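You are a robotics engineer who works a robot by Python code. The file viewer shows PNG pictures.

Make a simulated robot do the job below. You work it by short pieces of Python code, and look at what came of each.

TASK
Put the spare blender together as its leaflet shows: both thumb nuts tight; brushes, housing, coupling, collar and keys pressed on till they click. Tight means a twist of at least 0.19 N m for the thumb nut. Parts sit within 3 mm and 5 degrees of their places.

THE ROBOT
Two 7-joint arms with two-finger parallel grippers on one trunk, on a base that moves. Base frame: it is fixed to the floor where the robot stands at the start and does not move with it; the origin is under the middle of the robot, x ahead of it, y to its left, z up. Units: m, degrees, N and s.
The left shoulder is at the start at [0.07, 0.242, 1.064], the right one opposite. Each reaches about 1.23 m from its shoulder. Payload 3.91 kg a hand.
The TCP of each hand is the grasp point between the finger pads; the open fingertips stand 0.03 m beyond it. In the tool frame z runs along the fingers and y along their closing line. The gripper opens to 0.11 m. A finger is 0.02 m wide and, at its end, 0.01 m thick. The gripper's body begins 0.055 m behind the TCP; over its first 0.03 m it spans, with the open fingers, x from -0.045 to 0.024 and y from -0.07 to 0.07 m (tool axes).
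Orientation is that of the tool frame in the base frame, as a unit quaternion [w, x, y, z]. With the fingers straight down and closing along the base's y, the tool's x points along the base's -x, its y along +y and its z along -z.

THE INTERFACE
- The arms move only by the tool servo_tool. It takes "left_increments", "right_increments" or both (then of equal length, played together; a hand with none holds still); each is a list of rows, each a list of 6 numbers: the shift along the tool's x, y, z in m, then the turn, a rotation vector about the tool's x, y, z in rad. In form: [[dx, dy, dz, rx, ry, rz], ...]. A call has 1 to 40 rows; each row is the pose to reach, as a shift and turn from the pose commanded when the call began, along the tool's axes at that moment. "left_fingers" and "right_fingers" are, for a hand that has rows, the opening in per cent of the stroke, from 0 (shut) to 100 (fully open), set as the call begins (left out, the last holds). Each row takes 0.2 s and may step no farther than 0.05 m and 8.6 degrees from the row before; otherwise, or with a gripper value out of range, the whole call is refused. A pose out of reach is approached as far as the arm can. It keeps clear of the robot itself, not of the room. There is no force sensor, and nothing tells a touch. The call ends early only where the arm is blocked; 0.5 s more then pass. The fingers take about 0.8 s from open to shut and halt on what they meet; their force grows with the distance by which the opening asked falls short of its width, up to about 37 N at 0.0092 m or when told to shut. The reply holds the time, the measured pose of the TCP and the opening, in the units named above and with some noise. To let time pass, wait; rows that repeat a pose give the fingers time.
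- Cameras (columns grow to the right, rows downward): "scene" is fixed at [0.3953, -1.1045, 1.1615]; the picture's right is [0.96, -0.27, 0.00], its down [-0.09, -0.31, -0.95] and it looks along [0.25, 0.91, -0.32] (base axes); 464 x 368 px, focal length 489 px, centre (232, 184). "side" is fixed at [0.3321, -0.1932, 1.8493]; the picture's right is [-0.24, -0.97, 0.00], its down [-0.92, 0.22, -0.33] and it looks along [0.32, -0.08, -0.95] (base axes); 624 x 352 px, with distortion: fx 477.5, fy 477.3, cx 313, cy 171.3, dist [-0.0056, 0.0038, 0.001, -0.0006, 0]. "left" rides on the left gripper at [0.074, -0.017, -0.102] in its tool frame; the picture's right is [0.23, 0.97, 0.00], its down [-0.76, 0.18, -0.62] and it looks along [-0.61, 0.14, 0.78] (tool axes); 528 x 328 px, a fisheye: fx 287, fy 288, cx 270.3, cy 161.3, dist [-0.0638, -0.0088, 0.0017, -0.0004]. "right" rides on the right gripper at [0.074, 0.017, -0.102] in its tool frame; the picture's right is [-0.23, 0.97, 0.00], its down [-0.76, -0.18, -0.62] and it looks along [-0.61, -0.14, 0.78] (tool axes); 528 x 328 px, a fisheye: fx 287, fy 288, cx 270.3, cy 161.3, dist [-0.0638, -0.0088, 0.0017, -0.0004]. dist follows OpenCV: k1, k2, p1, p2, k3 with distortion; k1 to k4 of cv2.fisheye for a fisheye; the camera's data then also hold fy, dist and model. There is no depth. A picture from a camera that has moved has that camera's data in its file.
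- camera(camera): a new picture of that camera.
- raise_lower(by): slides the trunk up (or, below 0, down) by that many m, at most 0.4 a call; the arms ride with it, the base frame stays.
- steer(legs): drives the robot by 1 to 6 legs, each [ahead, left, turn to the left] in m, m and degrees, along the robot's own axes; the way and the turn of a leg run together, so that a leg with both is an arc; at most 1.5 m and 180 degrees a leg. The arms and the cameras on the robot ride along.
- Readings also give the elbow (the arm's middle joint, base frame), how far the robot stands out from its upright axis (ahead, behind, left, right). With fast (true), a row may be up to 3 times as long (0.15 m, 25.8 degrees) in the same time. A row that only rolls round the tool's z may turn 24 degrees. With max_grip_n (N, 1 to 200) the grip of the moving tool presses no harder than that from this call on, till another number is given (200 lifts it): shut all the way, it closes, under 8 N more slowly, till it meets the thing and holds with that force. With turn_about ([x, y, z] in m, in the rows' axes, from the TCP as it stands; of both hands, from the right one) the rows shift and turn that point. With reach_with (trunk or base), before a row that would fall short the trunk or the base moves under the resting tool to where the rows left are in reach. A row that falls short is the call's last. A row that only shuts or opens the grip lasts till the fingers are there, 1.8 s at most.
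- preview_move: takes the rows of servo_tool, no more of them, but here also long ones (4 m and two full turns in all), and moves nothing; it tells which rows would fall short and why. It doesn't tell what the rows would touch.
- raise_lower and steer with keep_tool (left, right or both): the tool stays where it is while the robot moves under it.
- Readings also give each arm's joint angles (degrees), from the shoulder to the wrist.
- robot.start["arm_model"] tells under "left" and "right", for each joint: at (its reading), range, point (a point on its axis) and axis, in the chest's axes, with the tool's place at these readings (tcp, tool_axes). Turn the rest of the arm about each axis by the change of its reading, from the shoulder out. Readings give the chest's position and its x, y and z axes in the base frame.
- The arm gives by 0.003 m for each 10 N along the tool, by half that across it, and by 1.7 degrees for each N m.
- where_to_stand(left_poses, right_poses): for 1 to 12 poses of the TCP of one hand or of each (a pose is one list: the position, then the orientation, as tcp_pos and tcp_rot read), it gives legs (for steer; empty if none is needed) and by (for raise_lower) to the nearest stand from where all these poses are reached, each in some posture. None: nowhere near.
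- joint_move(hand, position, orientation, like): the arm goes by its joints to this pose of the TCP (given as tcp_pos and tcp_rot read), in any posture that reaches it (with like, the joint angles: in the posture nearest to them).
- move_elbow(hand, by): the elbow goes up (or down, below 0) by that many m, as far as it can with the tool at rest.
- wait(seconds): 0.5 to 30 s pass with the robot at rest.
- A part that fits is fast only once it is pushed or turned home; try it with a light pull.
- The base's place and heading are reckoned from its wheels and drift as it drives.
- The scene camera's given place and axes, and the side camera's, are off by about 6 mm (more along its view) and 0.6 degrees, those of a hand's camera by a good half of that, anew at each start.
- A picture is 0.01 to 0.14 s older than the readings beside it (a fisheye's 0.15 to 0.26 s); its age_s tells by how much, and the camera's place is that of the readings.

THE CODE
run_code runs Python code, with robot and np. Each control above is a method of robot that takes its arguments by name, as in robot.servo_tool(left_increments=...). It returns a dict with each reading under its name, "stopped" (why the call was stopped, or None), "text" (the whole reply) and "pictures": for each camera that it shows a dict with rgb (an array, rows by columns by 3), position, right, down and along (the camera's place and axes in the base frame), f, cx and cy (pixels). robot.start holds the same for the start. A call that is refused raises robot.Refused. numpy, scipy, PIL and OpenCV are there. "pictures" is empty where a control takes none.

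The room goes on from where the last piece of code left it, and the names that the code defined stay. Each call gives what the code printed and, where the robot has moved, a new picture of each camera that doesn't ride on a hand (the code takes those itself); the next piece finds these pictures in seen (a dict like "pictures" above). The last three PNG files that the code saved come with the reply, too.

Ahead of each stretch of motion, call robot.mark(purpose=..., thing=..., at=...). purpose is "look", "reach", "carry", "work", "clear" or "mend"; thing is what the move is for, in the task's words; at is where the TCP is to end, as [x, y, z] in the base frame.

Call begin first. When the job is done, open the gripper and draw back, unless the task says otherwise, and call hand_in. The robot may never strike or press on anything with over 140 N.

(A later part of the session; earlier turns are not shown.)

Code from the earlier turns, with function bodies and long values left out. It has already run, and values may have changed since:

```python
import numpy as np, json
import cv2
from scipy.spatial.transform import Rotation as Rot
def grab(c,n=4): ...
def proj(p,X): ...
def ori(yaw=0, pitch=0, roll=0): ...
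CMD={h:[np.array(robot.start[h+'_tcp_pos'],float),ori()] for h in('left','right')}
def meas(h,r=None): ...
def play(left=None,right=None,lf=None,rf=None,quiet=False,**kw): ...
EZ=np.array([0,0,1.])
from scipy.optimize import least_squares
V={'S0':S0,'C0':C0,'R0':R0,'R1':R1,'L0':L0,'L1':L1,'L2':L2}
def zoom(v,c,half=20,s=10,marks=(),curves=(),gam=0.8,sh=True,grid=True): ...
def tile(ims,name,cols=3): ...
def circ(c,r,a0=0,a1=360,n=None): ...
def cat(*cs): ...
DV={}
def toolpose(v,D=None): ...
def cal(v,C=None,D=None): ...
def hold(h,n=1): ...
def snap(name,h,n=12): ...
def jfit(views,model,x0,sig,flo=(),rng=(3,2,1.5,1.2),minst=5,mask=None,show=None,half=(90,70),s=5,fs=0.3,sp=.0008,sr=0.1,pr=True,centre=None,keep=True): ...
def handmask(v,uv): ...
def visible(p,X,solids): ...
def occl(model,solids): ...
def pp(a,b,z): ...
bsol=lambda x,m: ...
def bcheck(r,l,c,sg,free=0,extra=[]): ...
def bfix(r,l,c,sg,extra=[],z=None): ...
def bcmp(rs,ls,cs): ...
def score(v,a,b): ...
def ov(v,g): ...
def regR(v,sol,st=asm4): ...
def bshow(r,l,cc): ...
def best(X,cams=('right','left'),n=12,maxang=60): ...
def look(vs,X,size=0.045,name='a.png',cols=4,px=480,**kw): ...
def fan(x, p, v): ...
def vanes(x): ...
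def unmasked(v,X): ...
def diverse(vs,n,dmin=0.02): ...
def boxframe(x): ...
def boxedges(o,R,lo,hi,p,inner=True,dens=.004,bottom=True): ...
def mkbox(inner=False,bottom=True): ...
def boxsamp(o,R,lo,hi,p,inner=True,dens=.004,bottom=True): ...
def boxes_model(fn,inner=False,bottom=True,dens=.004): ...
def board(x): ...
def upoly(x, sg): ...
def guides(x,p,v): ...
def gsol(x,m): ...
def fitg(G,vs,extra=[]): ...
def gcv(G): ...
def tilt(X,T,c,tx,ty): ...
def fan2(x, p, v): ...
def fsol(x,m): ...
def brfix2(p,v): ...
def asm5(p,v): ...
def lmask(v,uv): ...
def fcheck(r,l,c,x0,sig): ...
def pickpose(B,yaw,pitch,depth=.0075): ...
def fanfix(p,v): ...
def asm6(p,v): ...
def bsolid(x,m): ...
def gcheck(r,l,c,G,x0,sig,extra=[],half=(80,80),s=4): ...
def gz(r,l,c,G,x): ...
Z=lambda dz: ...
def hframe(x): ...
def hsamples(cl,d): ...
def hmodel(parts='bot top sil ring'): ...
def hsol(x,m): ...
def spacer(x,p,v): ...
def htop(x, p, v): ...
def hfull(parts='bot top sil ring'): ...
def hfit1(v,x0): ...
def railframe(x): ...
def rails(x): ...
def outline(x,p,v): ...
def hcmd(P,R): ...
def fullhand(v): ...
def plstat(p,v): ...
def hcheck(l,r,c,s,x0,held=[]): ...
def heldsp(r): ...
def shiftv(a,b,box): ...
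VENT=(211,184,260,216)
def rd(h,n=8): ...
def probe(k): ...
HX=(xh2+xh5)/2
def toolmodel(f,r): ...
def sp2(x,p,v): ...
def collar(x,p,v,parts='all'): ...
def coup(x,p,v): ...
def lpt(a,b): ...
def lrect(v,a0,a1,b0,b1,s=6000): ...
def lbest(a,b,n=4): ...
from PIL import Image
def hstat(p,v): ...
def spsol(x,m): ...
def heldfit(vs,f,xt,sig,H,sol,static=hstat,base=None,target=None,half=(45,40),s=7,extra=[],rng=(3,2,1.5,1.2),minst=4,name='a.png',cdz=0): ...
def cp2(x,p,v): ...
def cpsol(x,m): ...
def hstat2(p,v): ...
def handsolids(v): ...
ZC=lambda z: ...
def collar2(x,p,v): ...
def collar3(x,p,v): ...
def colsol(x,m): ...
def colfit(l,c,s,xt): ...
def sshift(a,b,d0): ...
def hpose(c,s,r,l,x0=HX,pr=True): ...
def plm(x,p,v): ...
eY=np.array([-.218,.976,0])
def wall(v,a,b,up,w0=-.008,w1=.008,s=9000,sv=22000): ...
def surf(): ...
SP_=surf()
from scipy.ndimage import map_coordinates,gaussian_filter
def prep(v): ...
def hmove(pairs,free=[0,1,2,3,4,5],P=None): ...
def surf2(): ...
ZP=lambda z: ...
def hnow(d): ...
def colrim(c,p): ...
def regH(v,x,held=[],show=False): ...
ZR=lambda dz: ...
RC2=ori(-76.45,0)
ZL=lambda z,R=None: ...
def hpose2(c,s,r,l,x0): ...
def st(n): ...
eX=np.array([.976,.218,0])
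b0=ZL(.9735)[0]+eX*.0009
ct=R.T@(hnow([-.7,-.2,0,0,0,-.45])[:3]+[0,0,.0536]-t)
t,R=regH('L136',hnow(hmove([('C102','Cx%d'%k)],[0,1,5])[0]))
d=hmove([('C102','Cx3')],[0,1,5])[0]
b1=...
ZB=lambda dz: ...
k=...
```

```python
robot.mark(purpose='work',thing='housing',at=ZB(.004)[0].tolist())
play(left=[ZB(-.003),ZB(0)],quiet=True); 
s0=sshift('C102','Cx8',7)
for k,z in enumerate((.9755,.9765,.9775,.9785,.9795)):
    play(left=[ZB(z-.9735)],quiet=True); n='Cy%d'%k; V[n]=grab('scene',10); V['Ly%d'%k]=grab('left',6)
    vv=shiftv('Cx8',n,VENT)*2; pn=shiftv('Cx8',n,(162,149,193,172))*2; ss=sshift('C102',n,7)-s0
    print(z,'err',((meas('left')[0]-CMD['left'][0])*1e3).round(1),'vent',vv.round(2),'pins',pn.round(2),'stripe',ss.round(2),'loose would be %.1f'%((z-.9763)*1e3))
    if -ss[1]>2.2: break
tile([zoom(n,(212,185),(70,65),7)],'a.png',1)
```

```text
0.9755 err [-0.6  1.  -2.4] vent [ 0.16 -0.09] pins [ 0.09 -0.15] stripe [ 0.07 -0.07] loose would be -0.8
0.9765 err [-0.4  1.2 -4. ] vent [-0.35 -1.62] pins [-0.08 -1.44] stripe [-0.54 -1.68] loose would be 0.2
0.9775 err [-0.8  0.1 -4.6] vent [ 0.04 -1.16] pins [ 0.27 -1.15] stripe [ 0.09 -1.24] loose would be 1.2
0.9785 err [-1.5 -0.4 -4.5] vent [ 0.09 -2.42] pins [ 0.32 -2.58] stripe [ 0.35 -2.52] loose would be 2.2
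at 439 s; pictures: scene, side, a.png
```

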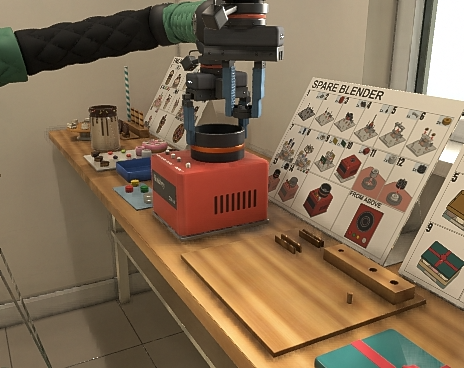

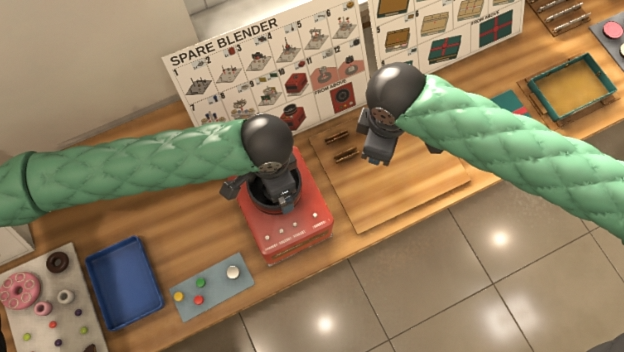

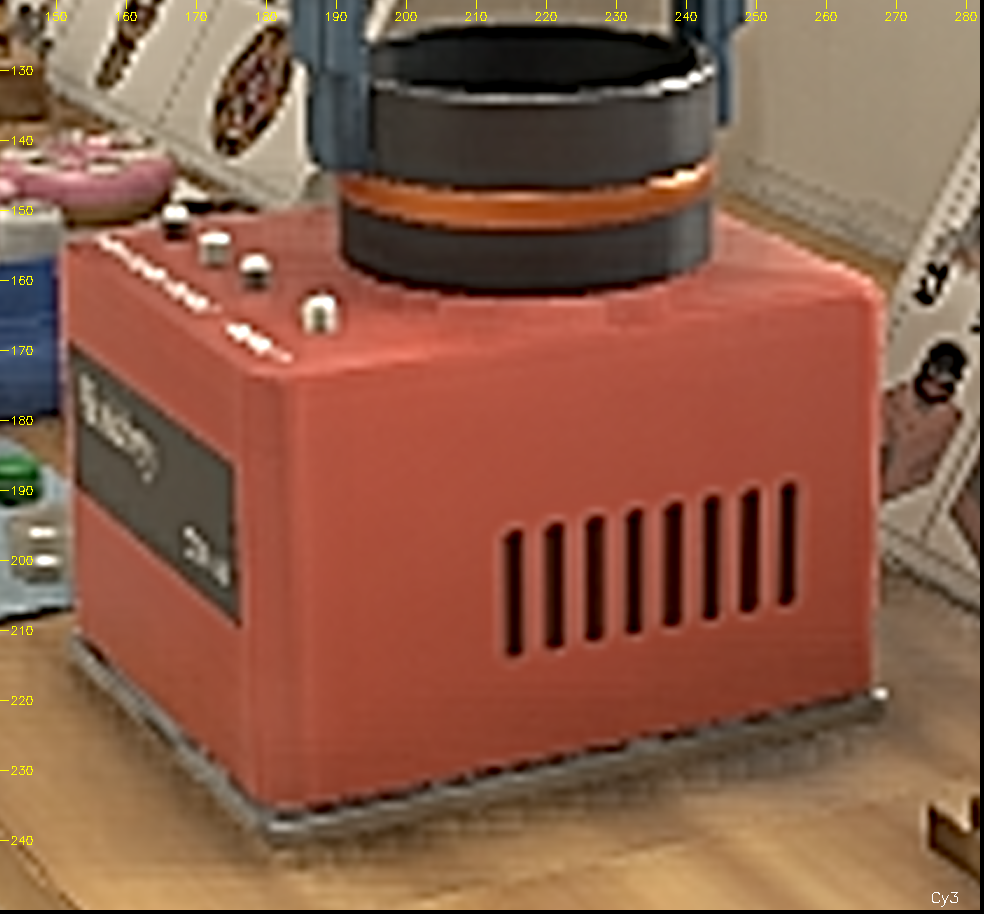

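```python
def hmove2(pairs,z0=0,free=[0,1,2,3,4,5],y0=None):
    from scipy.ndimage import spline_filter
    P=P3; c=np.array([.6231,-.1891,.7911])-.02*np.array([.976,.218,0]); dat=[]
    for a,b in pairs:
        p=cal(a); k=visible(p,P,hsol(HX,-.0025)+[('c',np.array([.6231,-.1891,.995]),.058,.083)]+HANDS); uv=proj(p,P[k]); dat.append((p,P[k],map_coordinates(prep(a),uv[:,::-1].T,order=3),spline_filter(prep(b),3)))
    Rp=hframe(HX)[1]; yy=np.zeros(6) if y0 is None else np.array(y0,float); yy[2]=z0
    def res(z):
        y=yy.copy(); y[free]=z; o=[]
        for p,Q,ref,B in dat:
            uv=proj(p,(Q-c)@Rot.from_rotvec(Rp@np.radians(y[3:])).as_matrix().T+c+Rp@y[:3]*1e-3); o.append(map_coordinates(B,uv[:,::-1].T,order=3,prefilter=False)-ref)
        return np.concatenate(o)
    so=least_squares(res,yy[free]+.01,loss='soft_l1',f_scale=.05,x_scale=np.array([1,1,1,.4,.4,.4])[free]); y=yy.copy(); y[free]=so.x
    return y.round(2)
P3=SP_[::3]; HANDS=[('b',toolpose('L121')[0],toolpose('L121')[1],(-.014,-.072,-.06),(.014,.072,.034))]
def hp(n,z0=0):
    snap('C'+n,'scene'); snap('S'+n,'side'); y=hmove2([('C102','C'+n),('S17','S'+n)],z0); print('   housing dX dY dz rollX pitchY yaw',y); return y
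print(hmove2([('C102','Cr3'),('S17','S18')]),hmove2([('C102','Cu4'),('S17','S26')],22.5))
RC3=ori(-75.8,0); robot.mark(purpose='mend',thing='housing',at=[b1[0],b1[1],.996])
ZB=lambda z,R=None:(np.array([b1[0],b1[1],z]),RC3 if R is None else R)
play(left=[ZB(.9815,RC2),ZB(.986,ori(-76.3,0)),ZB(.991,ori(-76.0,0)),ZB(.995),ZB(.997),ZB(.997)])
y=hp('z0',21)
```

```text
[-0.02 -0.08  0.11  0.   -0.01 -0.06] [-0.39  0.48 22.92  0.14 -0.07 -0.36]
left t=440.3 pos [ 0.6234 -0.1886  0.9953] err mm [-0.9  0.5 -1.7] ypr [-75.87  -0.07   0.09] rerr [ 0.09 -0.07 -0.07] w 0.1042 q [101.9, 11.7, -88.5, 103.7, 101.6, -90.8, 16.4] 
   housing dX dY dz rollX pitchY yaw [-0.33 -1.21 22.9  -0.24  0.03 -0.19]
at 440 s; pictures: scene, side
```

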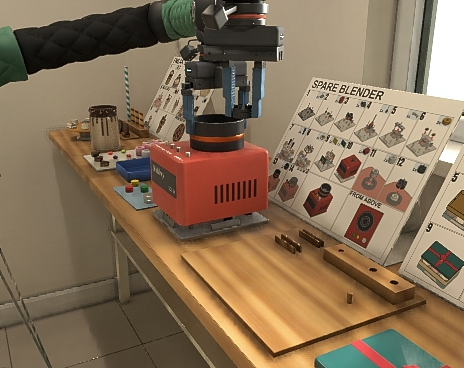

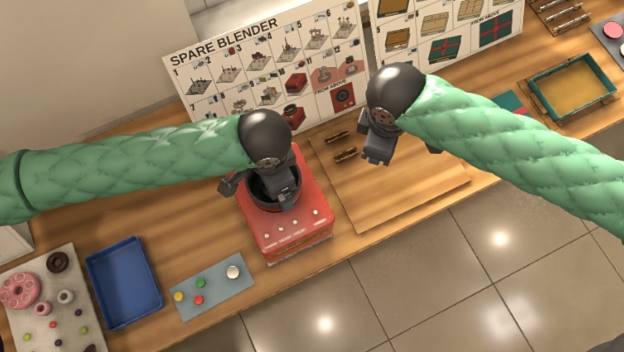

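```python
def corr(y,g=1.0,gr=1.0):
    global b1,RC3
    Rp=hframe(HX)[1]; rv=-np.radians(y[3:])*gr
    RC3=Rot.from_rotvec(Rp@rv).as_matrix()@RC3
    d=-y[:2]*1e-3-np.cross(rv,[-.02,0,-.181])[:2]
    b1=b1+Rp@np.r_[d*g,0]; print('corr',d*1e3,np.degrees(rv))
corr(y)
robot.mark(purpose='carry',thing='housing',at=[b1[0],b1[1],.9776])
play(left=[ZB(z) for z in(.996,.992,.988,.984,.980,.978,.9776)])
y=hp('z1',3.5)
```

```text
corr [0.2352 0.5182] [ 0.24 -0.03  0.19]
left t=442.4 pos [ 0.6237 -0.1881  0.9756] err mm [-0.7  0.5 -2. ] ypr [-75.78  -0.41  -0.03] rerr [ 0.15  0.11 -0.17] w 0.1042 q [100.9, 11.7, -89.8, 104.1, 100.5, -89.9, 16.6] 
   housing dX dY dz rollX pitchY yaw [-0.46  0.18  3.61 -0.03  0.21 -0.34]
at 442 s; pictures: scene, side
```

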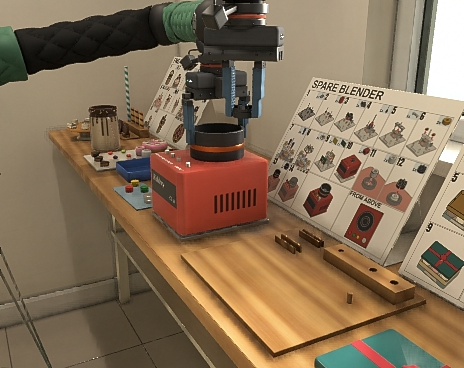

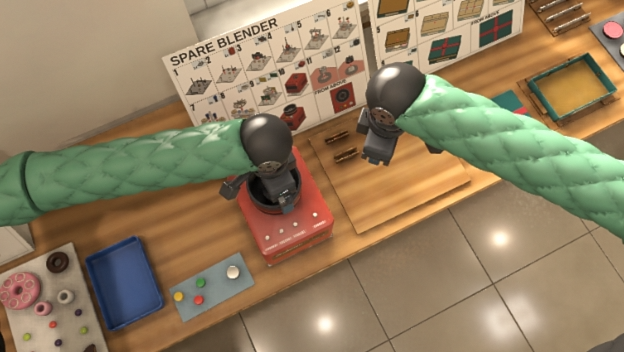

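```python
corr(y,1.0,.9)
play(left=[ZB(z) for z in(.9765,.9755,.9748,.9748)])
y=hp('z2',1.0)
```

```text
corr [-0.1371 -0.1585] [ 0.027 -0.189  0.306]
left t=443.3 pos [ 0.623  -0.1883  0.9739] err mm [-1.3  0.5 -0.9] ypr [-75.3   -0.39   0.13] rerr [0.1  0.12 0.01] w 0.1042 q [100.8, 11.6, -89.9, 104.1, 100.3, -89.8, 17.1] 
   housing dX dY dz rollX pitchY yaw [-0.38 -0.33  1.37  0.11  0.09  0.19]
at 443 s; pictures: scene, side
```

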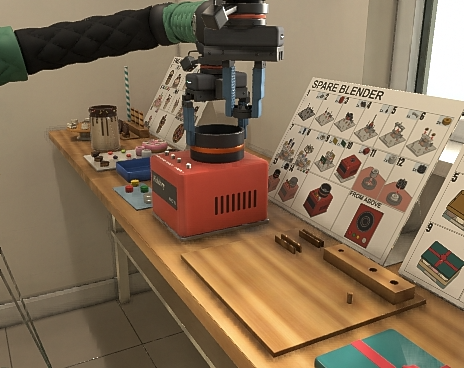

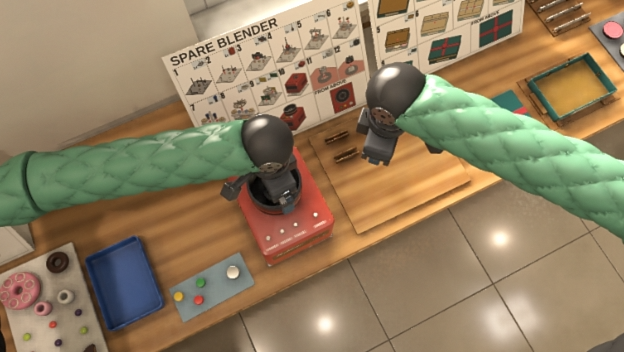

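```python
corr(np.r_[y[:3],0,0,y[5]*.6],1.0,1.0)
robot.mark(purpose='work',thing='housing',at=[b1[0],b1[1],.972])
play(left=[ZB(.9745)]*2); y=hp('z3',1.0)
if np.hypot(y[0],y[1])<.45:
    for k,z in enumerate((.973,.9715,.970),4):
        play(left=[ZB(z)]*2); y=hp('z%d'%k,.5)
        if y[2]<.4: break
```

```text
corr [0.38   0.2902] [-0.    -0.    -0.114]
left t=443.8 pos [ 0.6234 -0.188   0.9738] err mm [-1.2  0.4 -0.7] ypr [-75.3   -0.39   0.13] rerr [0.1  0.12 0.12] w 0.1042 q [100.8, 11.6, -89.9, 104.0, 100.3, -89.8, 17.1] 
   housing dX dY dz rollX pitchY yaw [0.1  0.09 1.56 0.2  0.02 0.22]
left t=444.5 pos [ 0.6229 -0.1881  0.9733] err mm [-1.7  0.3  0.3] ypr [-75.21  -0.3    0.2 ] rerr [0.03 0.03 0.21] w 0.1042 q [100.8, 11.7, -89.9, 104.1, 100.3, -89.7, 17.1] 
   housing dX dY dz rollX pitchY yaw [-0.1   0.27  1.16  0.04  0.04  0.23]
left t=445.3 pos [ 0.623  -0.188   0.9729] err mm [-1.6  0.4  1.4] ypr [-75.21  -0.32   0.04] rerr [0.01 0.19 0.21] w 0.1042 q [100.7, 11.7, -89.9, 104.1, 100.3, -89.7, 17.0] 
   housing dX dY dz rollX pitchY yaw [-0.15  0.35  0.81  0.06  0.11  0.22]
left t=445.8 pos [ 0.6236 -0.1878  0.9715] err mm [-1.   0.6  1.5] ypr [-75.21  -0.21   0.27] rerr [-0.04 -0.06  0.21] w 0.1042 q [100.7, 11.7, -90.0, 104.2, 100.1, -89.7, 17.2] 
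   housing dX dY dz rollX pitchY yaw [-0.27  0.17 -0.1  -0.03  0.01  0.25]
at 446 s; pictures: scene, side
```

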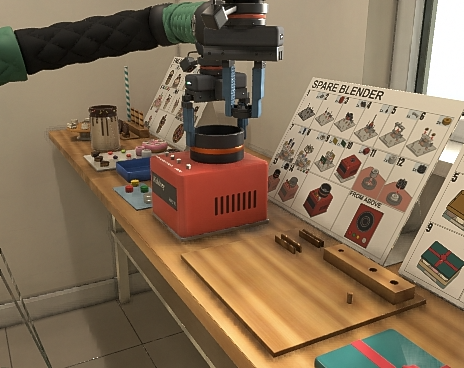

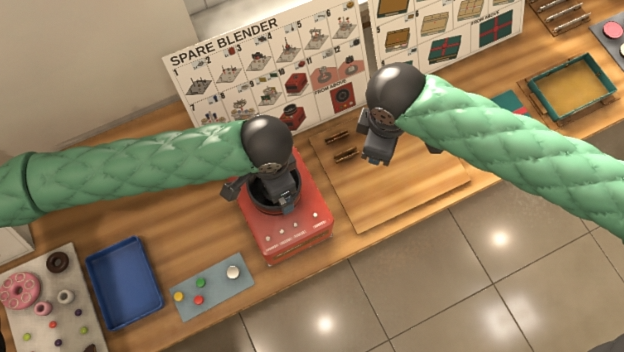

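```python
def prof(v,side='r'):
    W=np.arange(-.008,.008,.0001)
    if side=='r': T=np.linspace(-.095,.055,300); X=np.array([pp(a,-.0795,0) for a in T])
    else: T=np.linspace(-.06,.06,300); X=np.array([pp(-.1148,a,0) for a in T])
    Q=(X[None]+W[:,None,None]*EZ).reshape(-1,3); uv=proj(cal(v),Q); im=V[v]['rgb'].astype(float)
    return W*1e3,np.stack([map_coordinates(im[...,k],uv[:,::-1].T,order=1).reshape(len(W),-1).mean(1) for k in range(3)],1)
Wd,Hd=950,420; can=np.full((2*Hd,2*Wd,3),255,np.uint8)
cols=[(0,0,0),(255,0,0),(0,160,0),(0,0,255),(200,0,200),(0,170,170),(150,150,0)]
for j,side in enumerate('rf'):
  for i,(v,dz) in enumerate((('Cz6',0),('Cz5',.81),('Cz4',1.16),('Cz3',1.56),('Cz1',3.6),('Cz0',22.9),('Cr3',0))):
    W,P=prof(v,side)
    for k in(0,1):
        pts=np.c_[j*Wd+(W+8)/16*(Wd-20),(k+1)*Hd-10-P[:,k]*2.0].astype(np.int32); cv2.polylines(can,[pts],False,cols[i],1,cv2.LINE_AA)
    cv2.putText(can,'%s %.2f'%(v,dz),(j*Wd+10,20+18*i),0,.55,cols[i],1)
  for w in range(-8,9): x=int(j*Wd+(w+8)/16*(Wd-20)); cv2.line(can,(x,Hd-8),(x,Hd+8),(0,0,0)); cv2.putText(can,str(w),(x-5,Hd+24),0,.4,(0,0,0),1)
Image.fromarray(can).save('a.png')
tile([zoom(c,(210,224),(62,20),7.5) for c in ['Cz6','Cz5','Cz4','Cz3','Cz1','Cz0']],'b.png',2)
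```

```text
at 446 s; pictures: a.png, b.png
```

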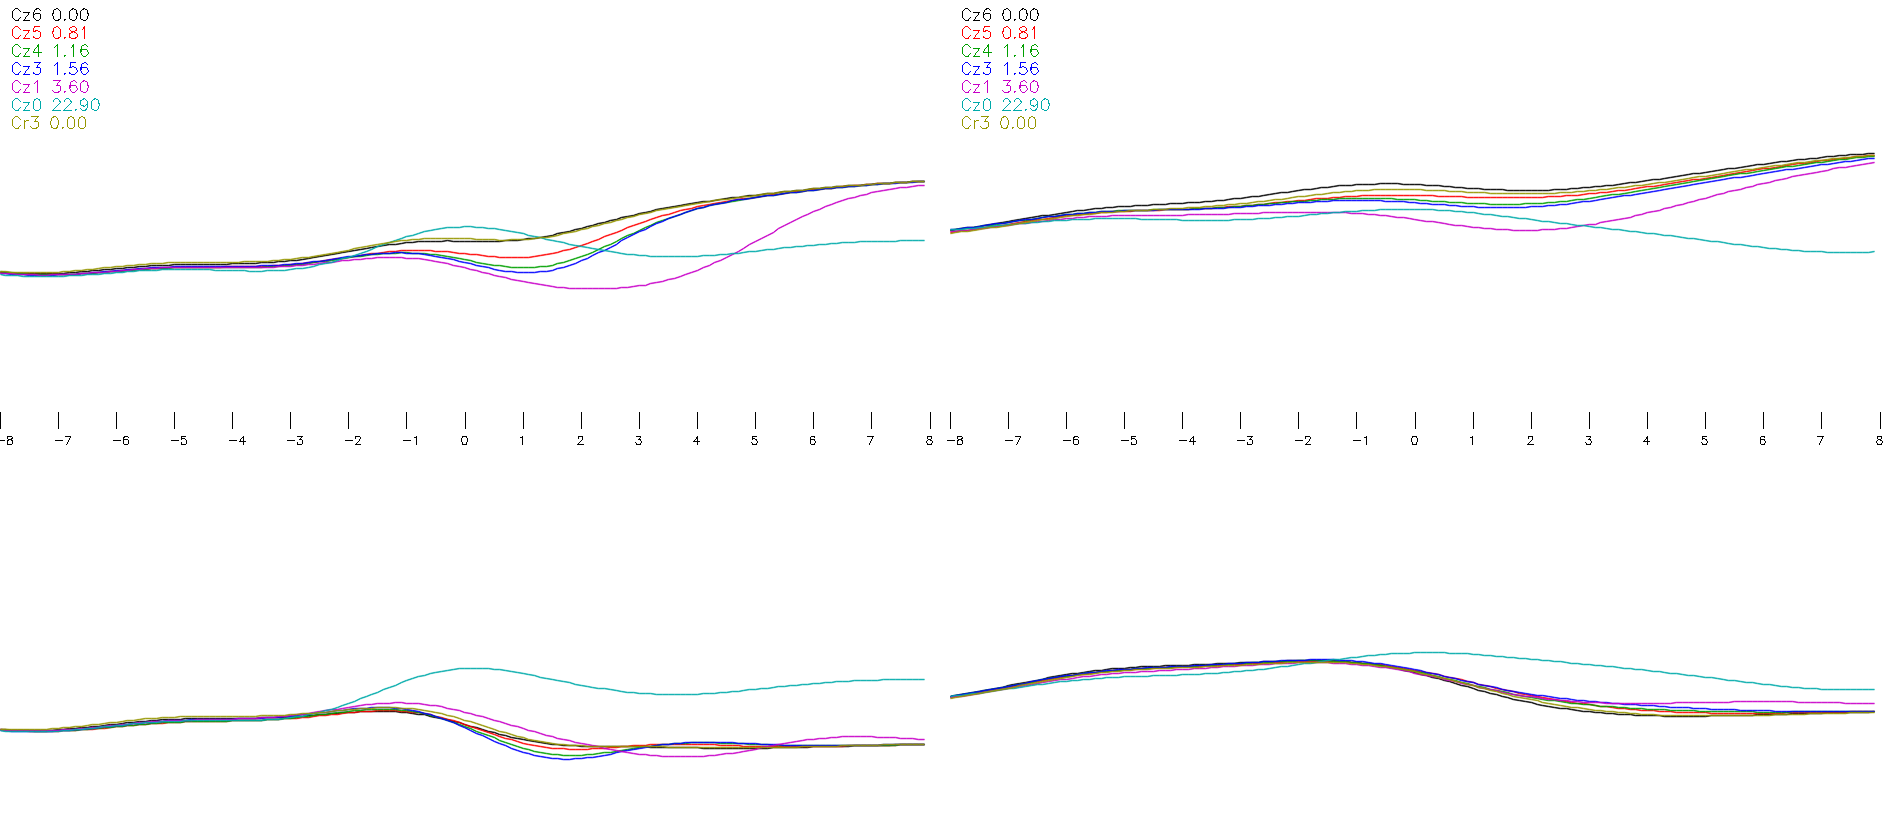

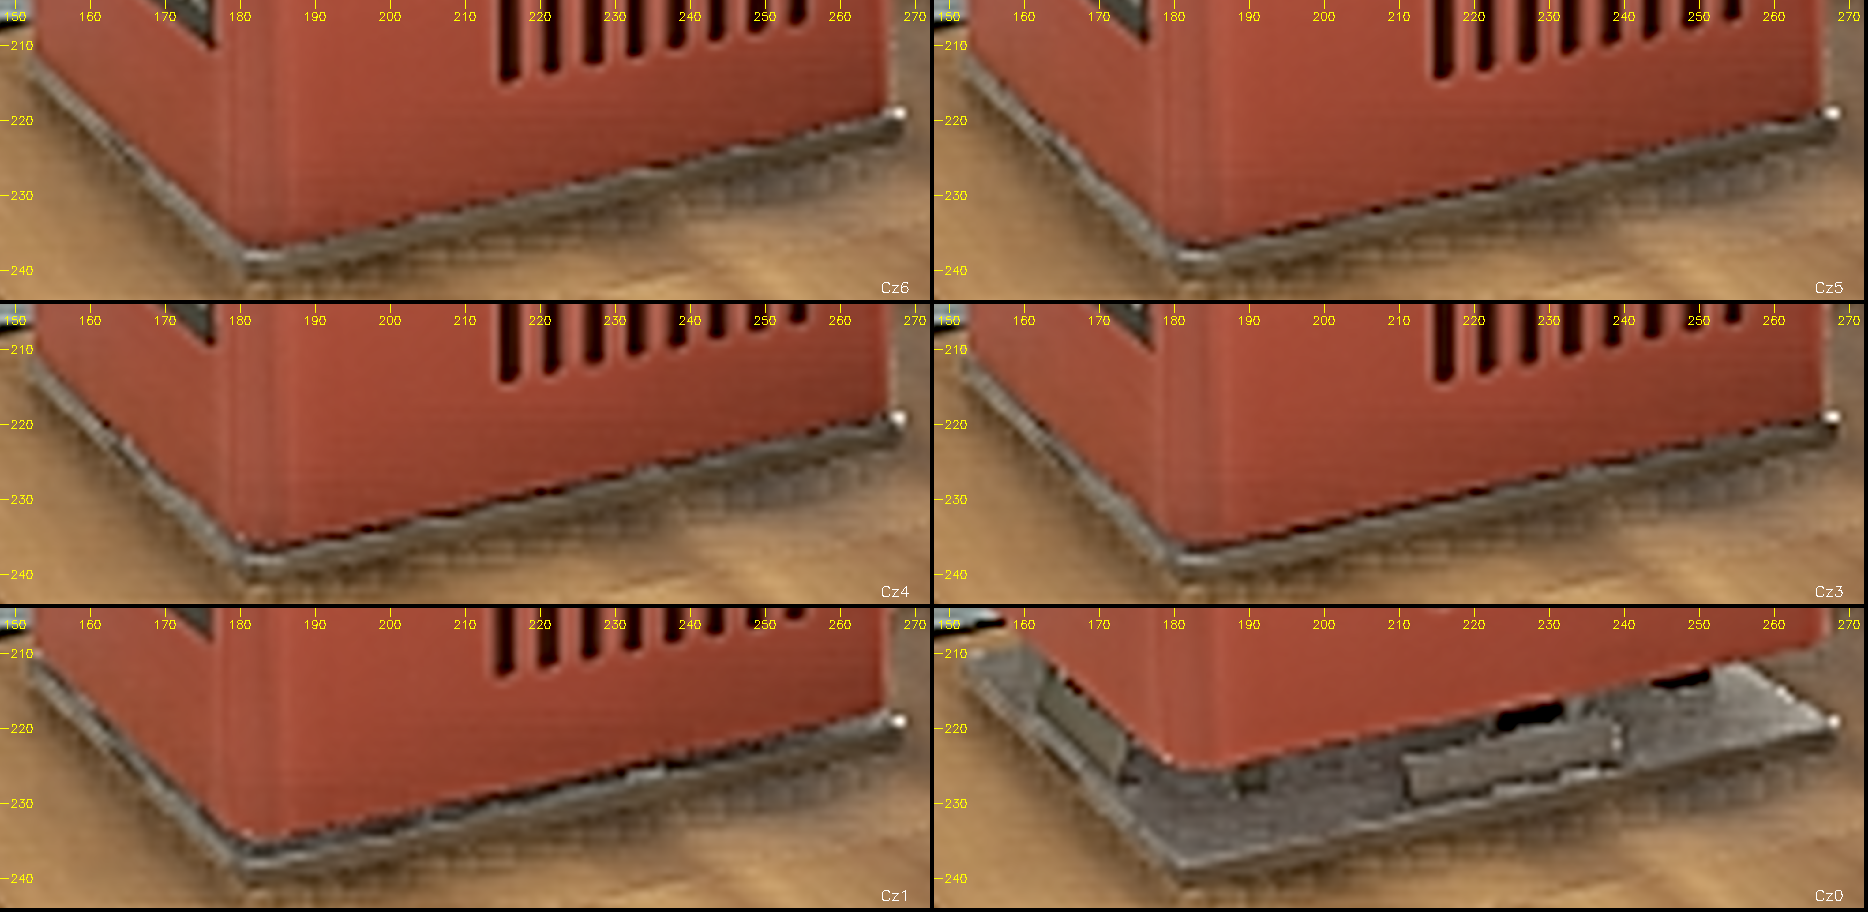

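```python
play(left=hold('left',4),lf=0.0,max_grip_n=2); y0=hp('z7',0)
b2=b1.copy()
for k in(1,2):
    play(left=[(np.r_[(b2-eY*.0009*k)[:2],.971],RC3)]*2); y=hp('z%d'%(7+k),0)
    snap('Lz%d'%k,'left')
    if np.hypot(*(y-y0)[:2])>.3: break
```

```text
left t=446.7 pos [ 0.6237 -0.1878  0.9715] err mm [-0.9  0.6  1.5] ypr [-75.21  -0.21   0.27] rerr [-0.04 -0.06  0.21] w 0.1048 q [100.7, 11.7, -90.0, 104.2, 100.1, -89.7, 17.2] 
   housing dX dY dz rollX pitchY yaw [-0.28  0.15 -0.06 -0.01 -0.02  0.25]
left t=447.2 pos [ 0.6237 -0.1878  0.9715] err mm [-1.1  1.5  0.5] ypr [-75.21  -0.37   0.29] rerr [ 0.12 -0.04  0.21] w 0.1048 q [100.7, 11.6, -90.0, 104.1, 100.1, -89.7, 17.2] 
   housing dX dY dz rollX pitchY yaw [-0.26  0.19 -0.03  0.02 -0.03  0.26]
Lz1 cam-tcp [ 0.6229 -0.1887  0.9713] [-75.34  -0.36   0.21] read [ 0.6237 -0.1878  0.9715] [-75.21  -0.37   0.29]
left t=447.7 pos [ 0.6233 -0.1896  0.9712] err mm [-1.7  0.5  0.2] ypr [-75.21  -0.37   0.29] rerr [ 0.12 -0.04  0.21] w 0.1048 q [100.7, 11.6, -90.0, 104.0, 100.1, -89.8, 17.1] 
   housing dX dY dz rollX pitchY yaw [ 0.23 -0.24  0.08  0.1  -0.05  0.18]
Lz2 cam-tcp [ 0.6236 -0.1899  0.9725] [-75.28  -0.33   0.19] read [ 0.6233 -0.1896  0.9712] [-75.21  -0.37   0.29]
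at 448 s; pictures: scene, side
```

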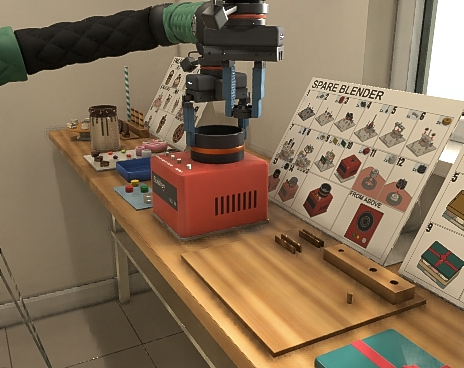

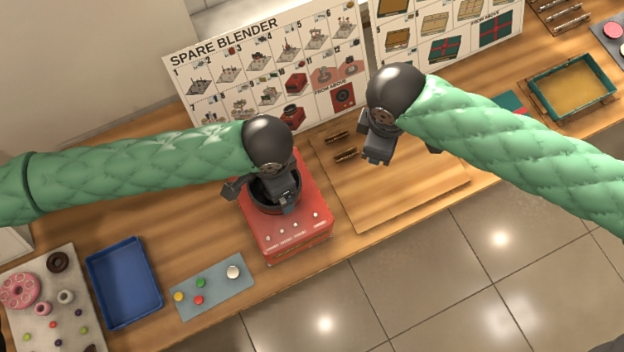

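```python
def ringoff(l):
    """collar and ring centre from the hand camera, with the hand's height found from the collar's rim"""
    DV.pop(l,None); t,R=toolpose(l)
    def rim(x,p,v):
        c=np.array(x[:3]); d=p['position']-c; az=np.degrees(np.arctan2(d[1],d[0]))
        return cat(circ(c-.0004*EZ,.05285,az+70,az+290,36),circ(c-.0004*EZ,.04808,az-75,az+75,30))
    c0=t+R@[0,.0003,0]; c0[2]=min(t[2]-.005,.9653+max(0,t[2]-.972) if V[l]['w']<.107 else .9653)
    c=jfit([l],occl(rim,handsolids(l)),c0,[.003,.003,.003],minst=3,pr=False,rng=(5,4,3,2,1.5),mask=handmask)
    def pins(x,p,v):
        y=HX.copy(); y[:2]=x[:2]; y[2]=c[2]-.0536; y[3]=x[2]; return hfull()(y,p,v)
    def ring(x,p,v):
        o=np.array([x[0],x[1],c[2]-.0536+.011]); d=p['position']-o; az=np.degrees(np.arctan2(d[1],d[0])); return circ(o-.0003*EZ,HX[12],az-88,az+88,60)
    r=jfit([l],ring,c[:2],[.002,.002],minst=3,pr=False,rng=(3,2,1.5))
    return (R.T@np.r_[c[:2]-r,0]*1e3)[:2].round(2)
for l in ['L121','L122','L123','L124','L125','L126','L127','L128','L131','L132','L133','L134','L135','L136','Lz1','Lz2']:
    print(l,ringoff(l))
for a,b in(('L132','L133'),('L121','L122'),('Lz1','Lz2'),('Ly0','Ly1'),('Ly0','Ly2'),('Ly0','Ly3')):
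    print(a,b,'rim',shiftv(a,b,(215,25,330,60)).round(2),'ring',shiftv(a,b,(232,58,312,82)).round(2),'pins',shiftv(a,b,(125,25,170,82)).round(2))
tile([zoom(l,(272,98),(50,50),4.7,gam=.4) for l in('L132','L133','L134','L135','L136','Ly3','Lz1','Lz2')],'a.png',4)
```

```text
L121 [-0.19 -0.01]
L122 [-0.28  0.19]
L123 [-0.19 -0.11]
L124 [ 1.44 -0.  ]
L125 [ 1.21 -0.36]
L126 [ 1.24 -0.38]
L127 [ 1.11 -0.03]
L128 [-0.45 -0.72]
L131 [ 0. -0.]
L132 [-0.11  0.11]
L133 [-0.35  0.  ]
L134 [-0.13  0.07]
L135 [-0.11  0.07]
L136 [-0.22 -0.05]
Lz1 [-0.26  0.11]
Lz2 [-0.21  0.09]
L132 L133 rim [-0.06 -0.02] ring [ 0.25 -0.01] pins [ 0.1  -0.05]
L121 L122 rim [-0.17 -0.07] ring [-0.51 -0.32] pins [-0.8  -0.56]
Lz1 Lz2 rim [ 0.11 -0.13] ring [ 0.04 -0.03] pins [ 0.31 -0.15]
Ly0 Ly1 rim [-0.03  0.02] ring [-0.03  0.04] pins [ 0.51 -0.05]
Ly0 Ly2 rim [-0.02  0.02] ring [-0.03  0.05] pins [ 0.36 -0.06]
Ly0 Ly3 rim [-0.02  0.02] ring [-0.02  0.1 ] pins [ 0.03 -0.09]
at 448 s; pictures: a.png
```

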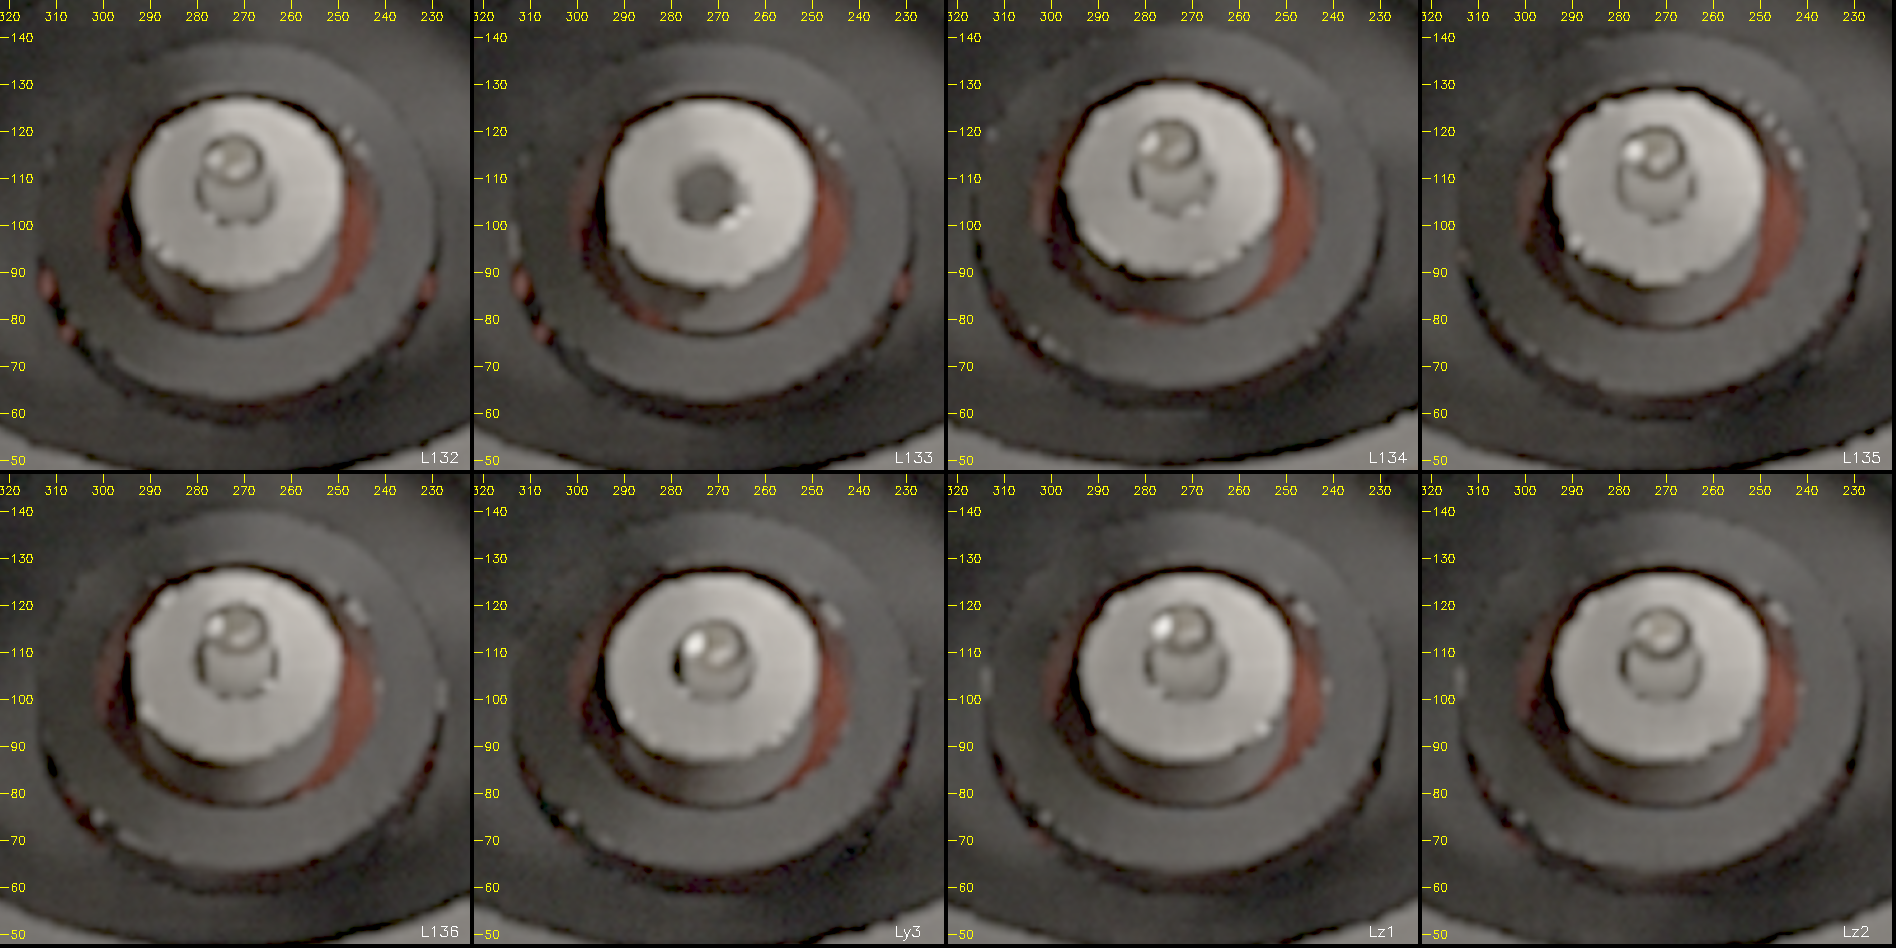

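```python
play(left=hold('left',3),lf=.11); y=hp('z10',0); snap('Lz3','left')
print(hmove([('C102','Cz10')],[0,1,5]))
HNn=hnow(y); t,R=regH('Lz3',HNn); print('collar in tool',R.T@(HNn[:3]+[0,0,.0536]-t))
```

```text
left t=448.7 pos [ 0.624  -0.1889  0.9705] err mm [-1.   1.2 -0.5] ypr [-75.21  -0.39   0.13] rerr [0.1  0.12 0.21] w 0.11 q [100.5, 11.5, -90.1, 104.0, 100.0, -89.7, 17.1] 
   housing dX dY dz rollX pitchY yaw [ 0.33 -0.15 -0.04  0.04 -0.04  0.19]
Lz3 cam-tcp [ 0.6234 -0.1911  0.9701] [-75.35  -0.35   0.17] read [ 0.624  -0.1889  0.9705] [-75.21  -0.39   0.13]
(array([ 0.14, -0.46,  0.  ,  0.  ,  0.  ,  0.17]), 0.0651)
fit [0.0] sd [1000.0] [('Lz3', 97, 0.2)]
   Lz3 tcp [ 0.6232 -0.1902  0.9694] [-75.38  -0.39   0.18] sd [0.11 0.1  0.14] -cam [-0.2  1.  -0.7] -read [-0.8 -1.3 -1.1] -cmd [-1.8 -0.  -1.6]
collar in tool [0.001  0.0005 0.0041]
at 449 s; pictures: scene, side
```

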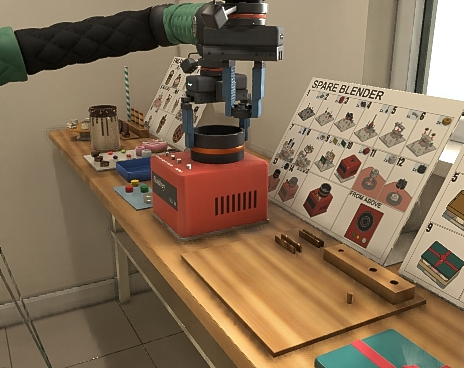

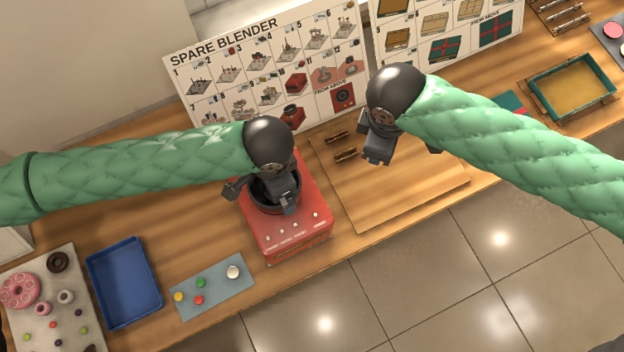

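```python
robot.mark(purpose='mend',thing='housing',at=[b1[0],b1[1],1.010])
b1=CMD['left'][0]+RC3@[.0009,.0002,0]
play(left=[ZB(.973)]*2,lf=0.0,max_grip_n=200)
y=hp('z11',0)
play(left=[ZB(z) for z in(.9755,.979,.984,.991,.999,1.006,1.0095,1.0095)])
y=hp('z12',36); snap('Lz4','left')
tile([zoom('Lz4',(268,105),(100,75),4.5,gam=.6),zoom('Cz12',(212,175),(100,75),4.5)],'a.png',2)
```

```text
left t=450.5 pos [ 0.6246 -0.1889  0.9717] err mm [-0.3  0.3 -1.3] ypr [-75.3   -0.48   0.06] rerr [0.17 0.21 0.12] w 0.1043 q [100.6, 11.6, -89.9, 103.9, 100.2, -89.9, 17.0] 
   housing dX dY dz rollX pitchY yaw [ 0.28 -0.11  1.53 -0.06  0.02  0.16]
left t=453.1 pos [ 0.6252 -0.1897  1.0081] err mm [ 0.3 -0.5 -1.4] ypr [-75.37  -0.28   0.36] rerr [ 0.05 -0.13  0.05] w 0.1043 q [102.6, 11.5, -88.2, 103.2, 102.2, -91.5, 16.8] 
   housing dX dY dz rollX pitchY yaw [ 1.32 -1.11 37.98 -0.22 -0.31  0.17]
Lz4 cam-tcp [ 0.6233 -0.19    1.0074] [-75.4   -0.17   0.48] read [ 0.6252 -0.1897  1.0081] [-75.37  -0.28   0.36]
at 453 s; pictures: scene, side, a.png
```

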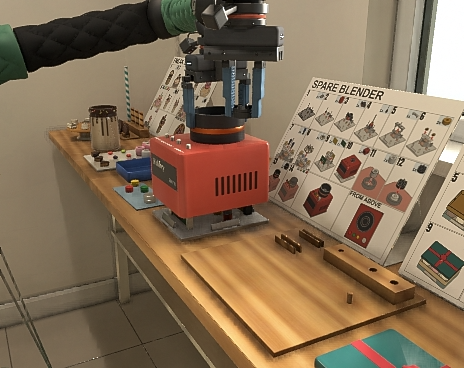

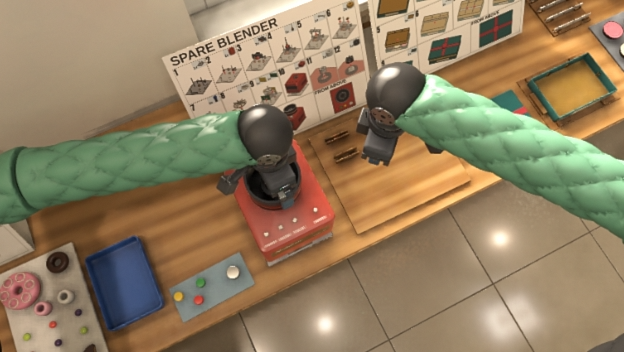

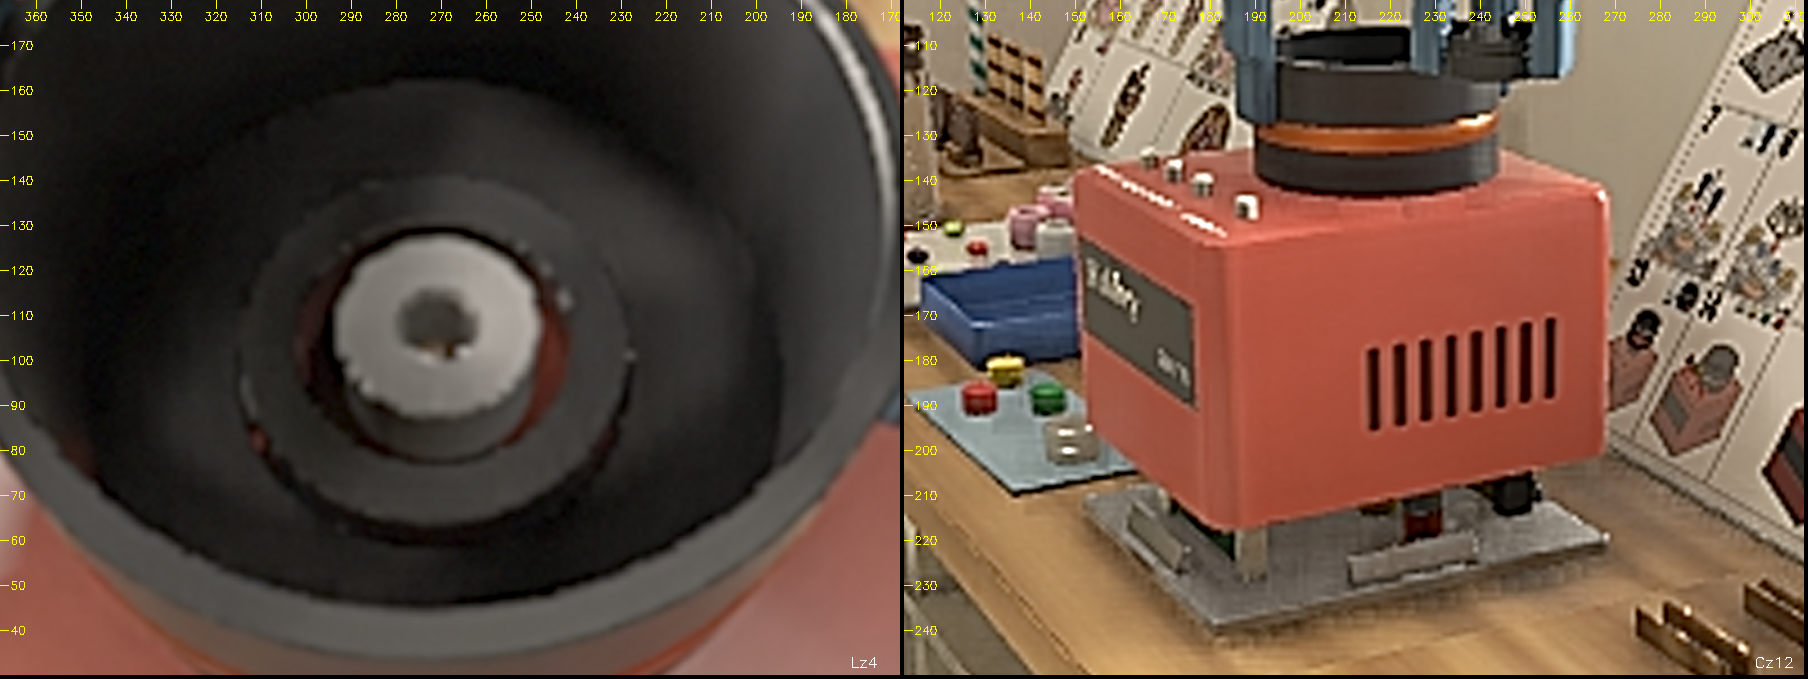

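```python
yy=y.copy(); yy[0]-=.6; yy[4]+=.2; corr(yy)
robot.mark(purpose='carry',thing='housing',at=[b1[0],b1[1],.973])
play(left=[ZB(z) for z in(1.008,1.004,1.000,.996,.992,.988,.986,.986)])
y=hp('z13',14); snap('Lz5','left')
tile([zoom('Lz5',(268,105),(100,75),4.5,gam=.6),zoom('Cz13',(212,175),(100,75),4.5)],'a.png',2)
```

```text
corr [-0.3725  0.3557] [ 0.22  0.11 -0.17]
left t=455.0 pos [ 0.6244 -0.1886  0.9836] err mm [-0.1  0.4 -2.4] ypr [-75.3   -0.55   0.15] rerr [ 0.07 -0.01  0.29] w 0.1043 q [101.1, 11.5, -89.2, 103.7, 100.9, -90.8, 17.0] 
   housing dX dY dz rollX pitchY yaw [ 0.06  0.51 14.89  0.03  0.03  0.16]
Lz5 cam-tcp [ 0.6227 -0.1895  0.984 ] [-75.27  -0.6    0.  ] read [ 0.6244 -0.1886  0.9836] [-75.3   -0.55   0.15]
at 455 s; pictures: scene, side, a.png
```

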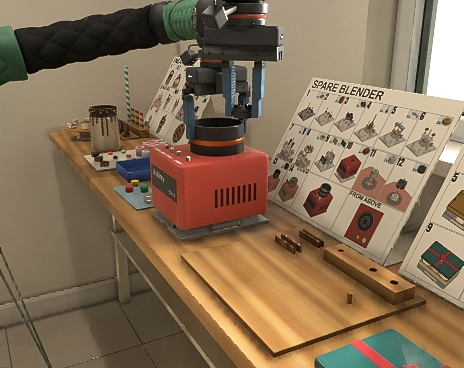

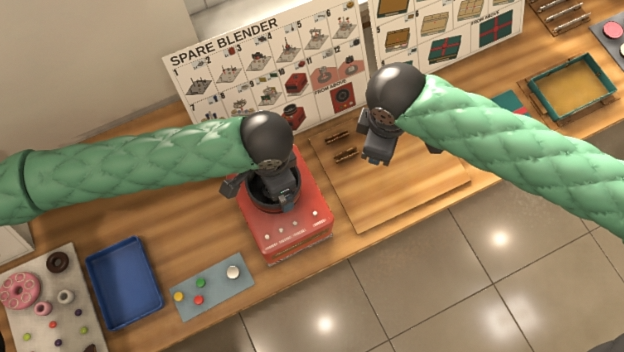

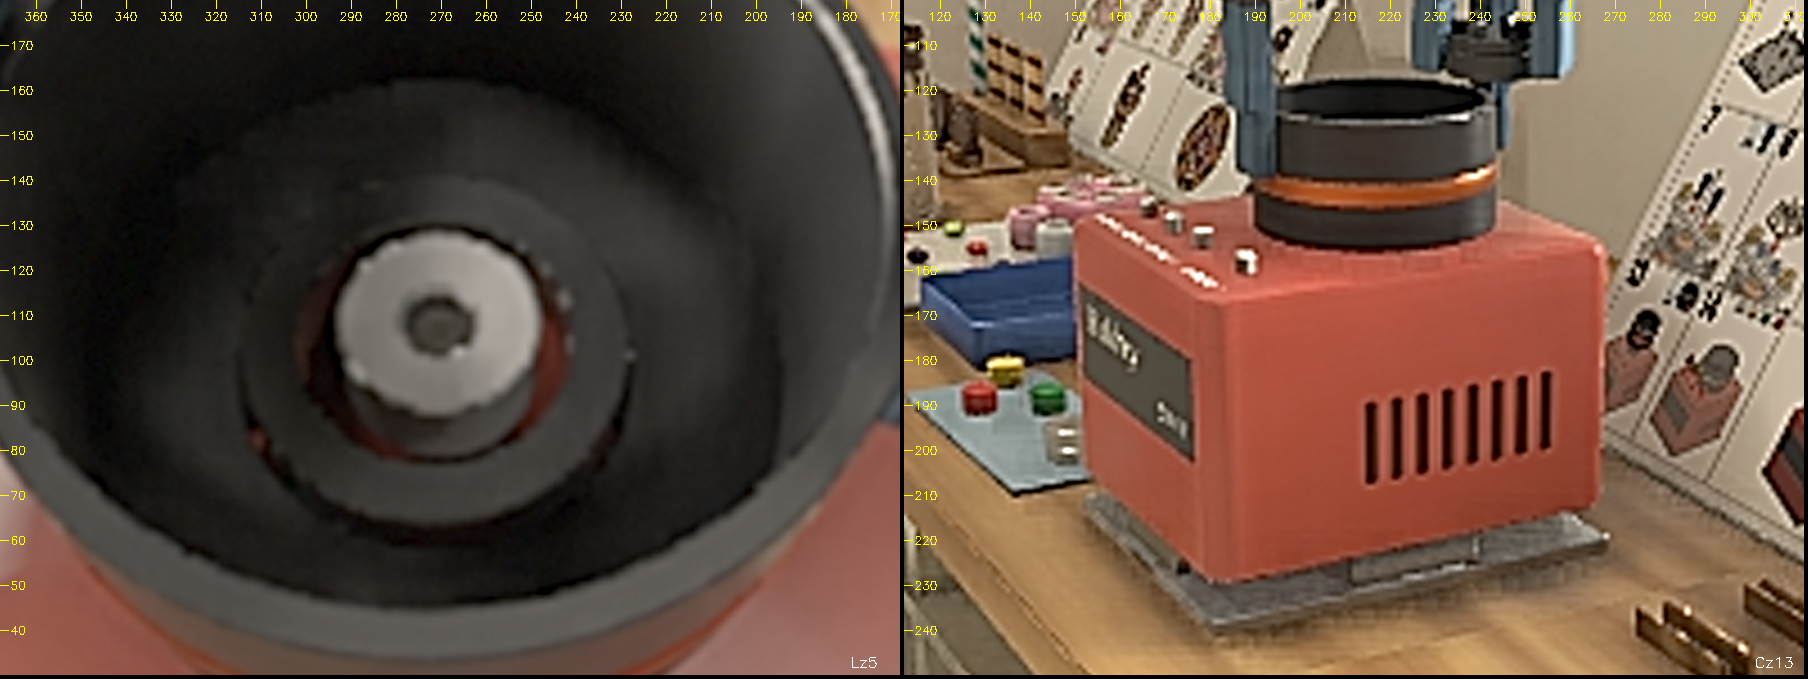

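```python
corr(np.r_[0,y[1]*.7,0,0,0,.12])
play(left=[ZB(z) for z in(.984,.980,.9765,.974,.9725,.972,.972)])
y=hp('z14',1.4)
```

```text
corr [-0.     -0.3989] [-0.   -0.   -0.12]
left t=456.5 pos [ 0.6227 -0.1893  0.9703] err mm [-1.9  0.  -1.7] ypr [-75.87  -0.46   0.22] rerr [ 0.   -0.1  -0.16] w 0.1043 q [100.6, 11.6, -90.1, 104.2, 100.0, -89.7, 16.7] 
   housing dX dY dz rollX pitchY yaw [-0.09  0.53  1.23 -0.11 -0.11 -0.28]
at 457 s; pictures: scene, side
```

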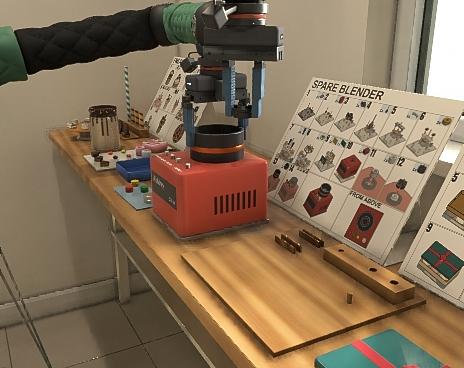

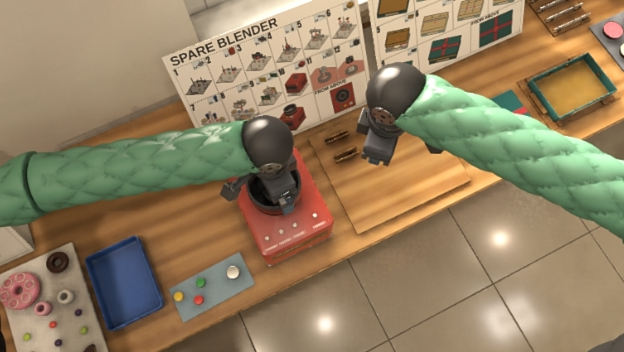

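```python
corr(np.r_[y[0],y[1],0,0,0,0])
play(left=[ZB(.972)]*2); y=hp('z15',1.2)
play(left=hold('left',3),lf=.11); y=hp('z16',1.2); snap('Lz6','left')
HNn=hnow(y); HNn[2]+=y[2]*1e-3; t,R=regH('Lz6',HNn); ct=R.T@(HNn[:3]+[0,0,.0536]-t); print('collar in tool',ct)
```

```text
corr [ 0.09 -0.53] [-0. -0. -0.]
left t=457.0 pos [ 0.6233 -0.1886  0.9711] err mm [-1.5  1.2 -0.9] ypr [-75.78  -0.55   0.15] rerr [ 0.07 -0.01 -0.07] w 0.1043 q [100.6, 11.5, -90.1, 104.0, 100.2, -89.9, 16.6] 
   housing dX dY dz rollX pitchY yaw [-0.11  0.32  1.23  0.1  -0.05 -0.33]
left t=458.0 pos [ 0.624  -0.1904  0.9697] err mm [-0.8 -0.6 -2.3] ypr [-75.78  -0.64   0.08] rerr [ 0.14  0.08 -0.07] w 0.11 q [100.6, 11.4, -90.1, 103.8, 100.2, -89.9, 16.6] 
   housing dX dY dz rollX pitchY yaw [-0.05  0.43  1.24  0.06 -0.05 -0.32]
Lz6 cam-tcp [ 0.6228 -0.1922  0.969 ] [-75.8   -0.56   0.14] read [ 0.624  -0.1904  0.9697] [-75.78  -0.64   0.08]
fit [0.0] sd [1000.0] [('Lz6', 96, 0.23)]
   Lz6 tcp [ 0.623  -0.1907  0.9702] [-75.93  -0.68   0.12] sd [0.11 0.1  0.15] -cam [0.2 1.5 1.2] -read [-1.  -0.3  0.5] -cmd [-1.8 -0.9 -1.8]
collar in tool [0.0019 0.0005 0.0037]
at 458 s; pictures: scene, side
```

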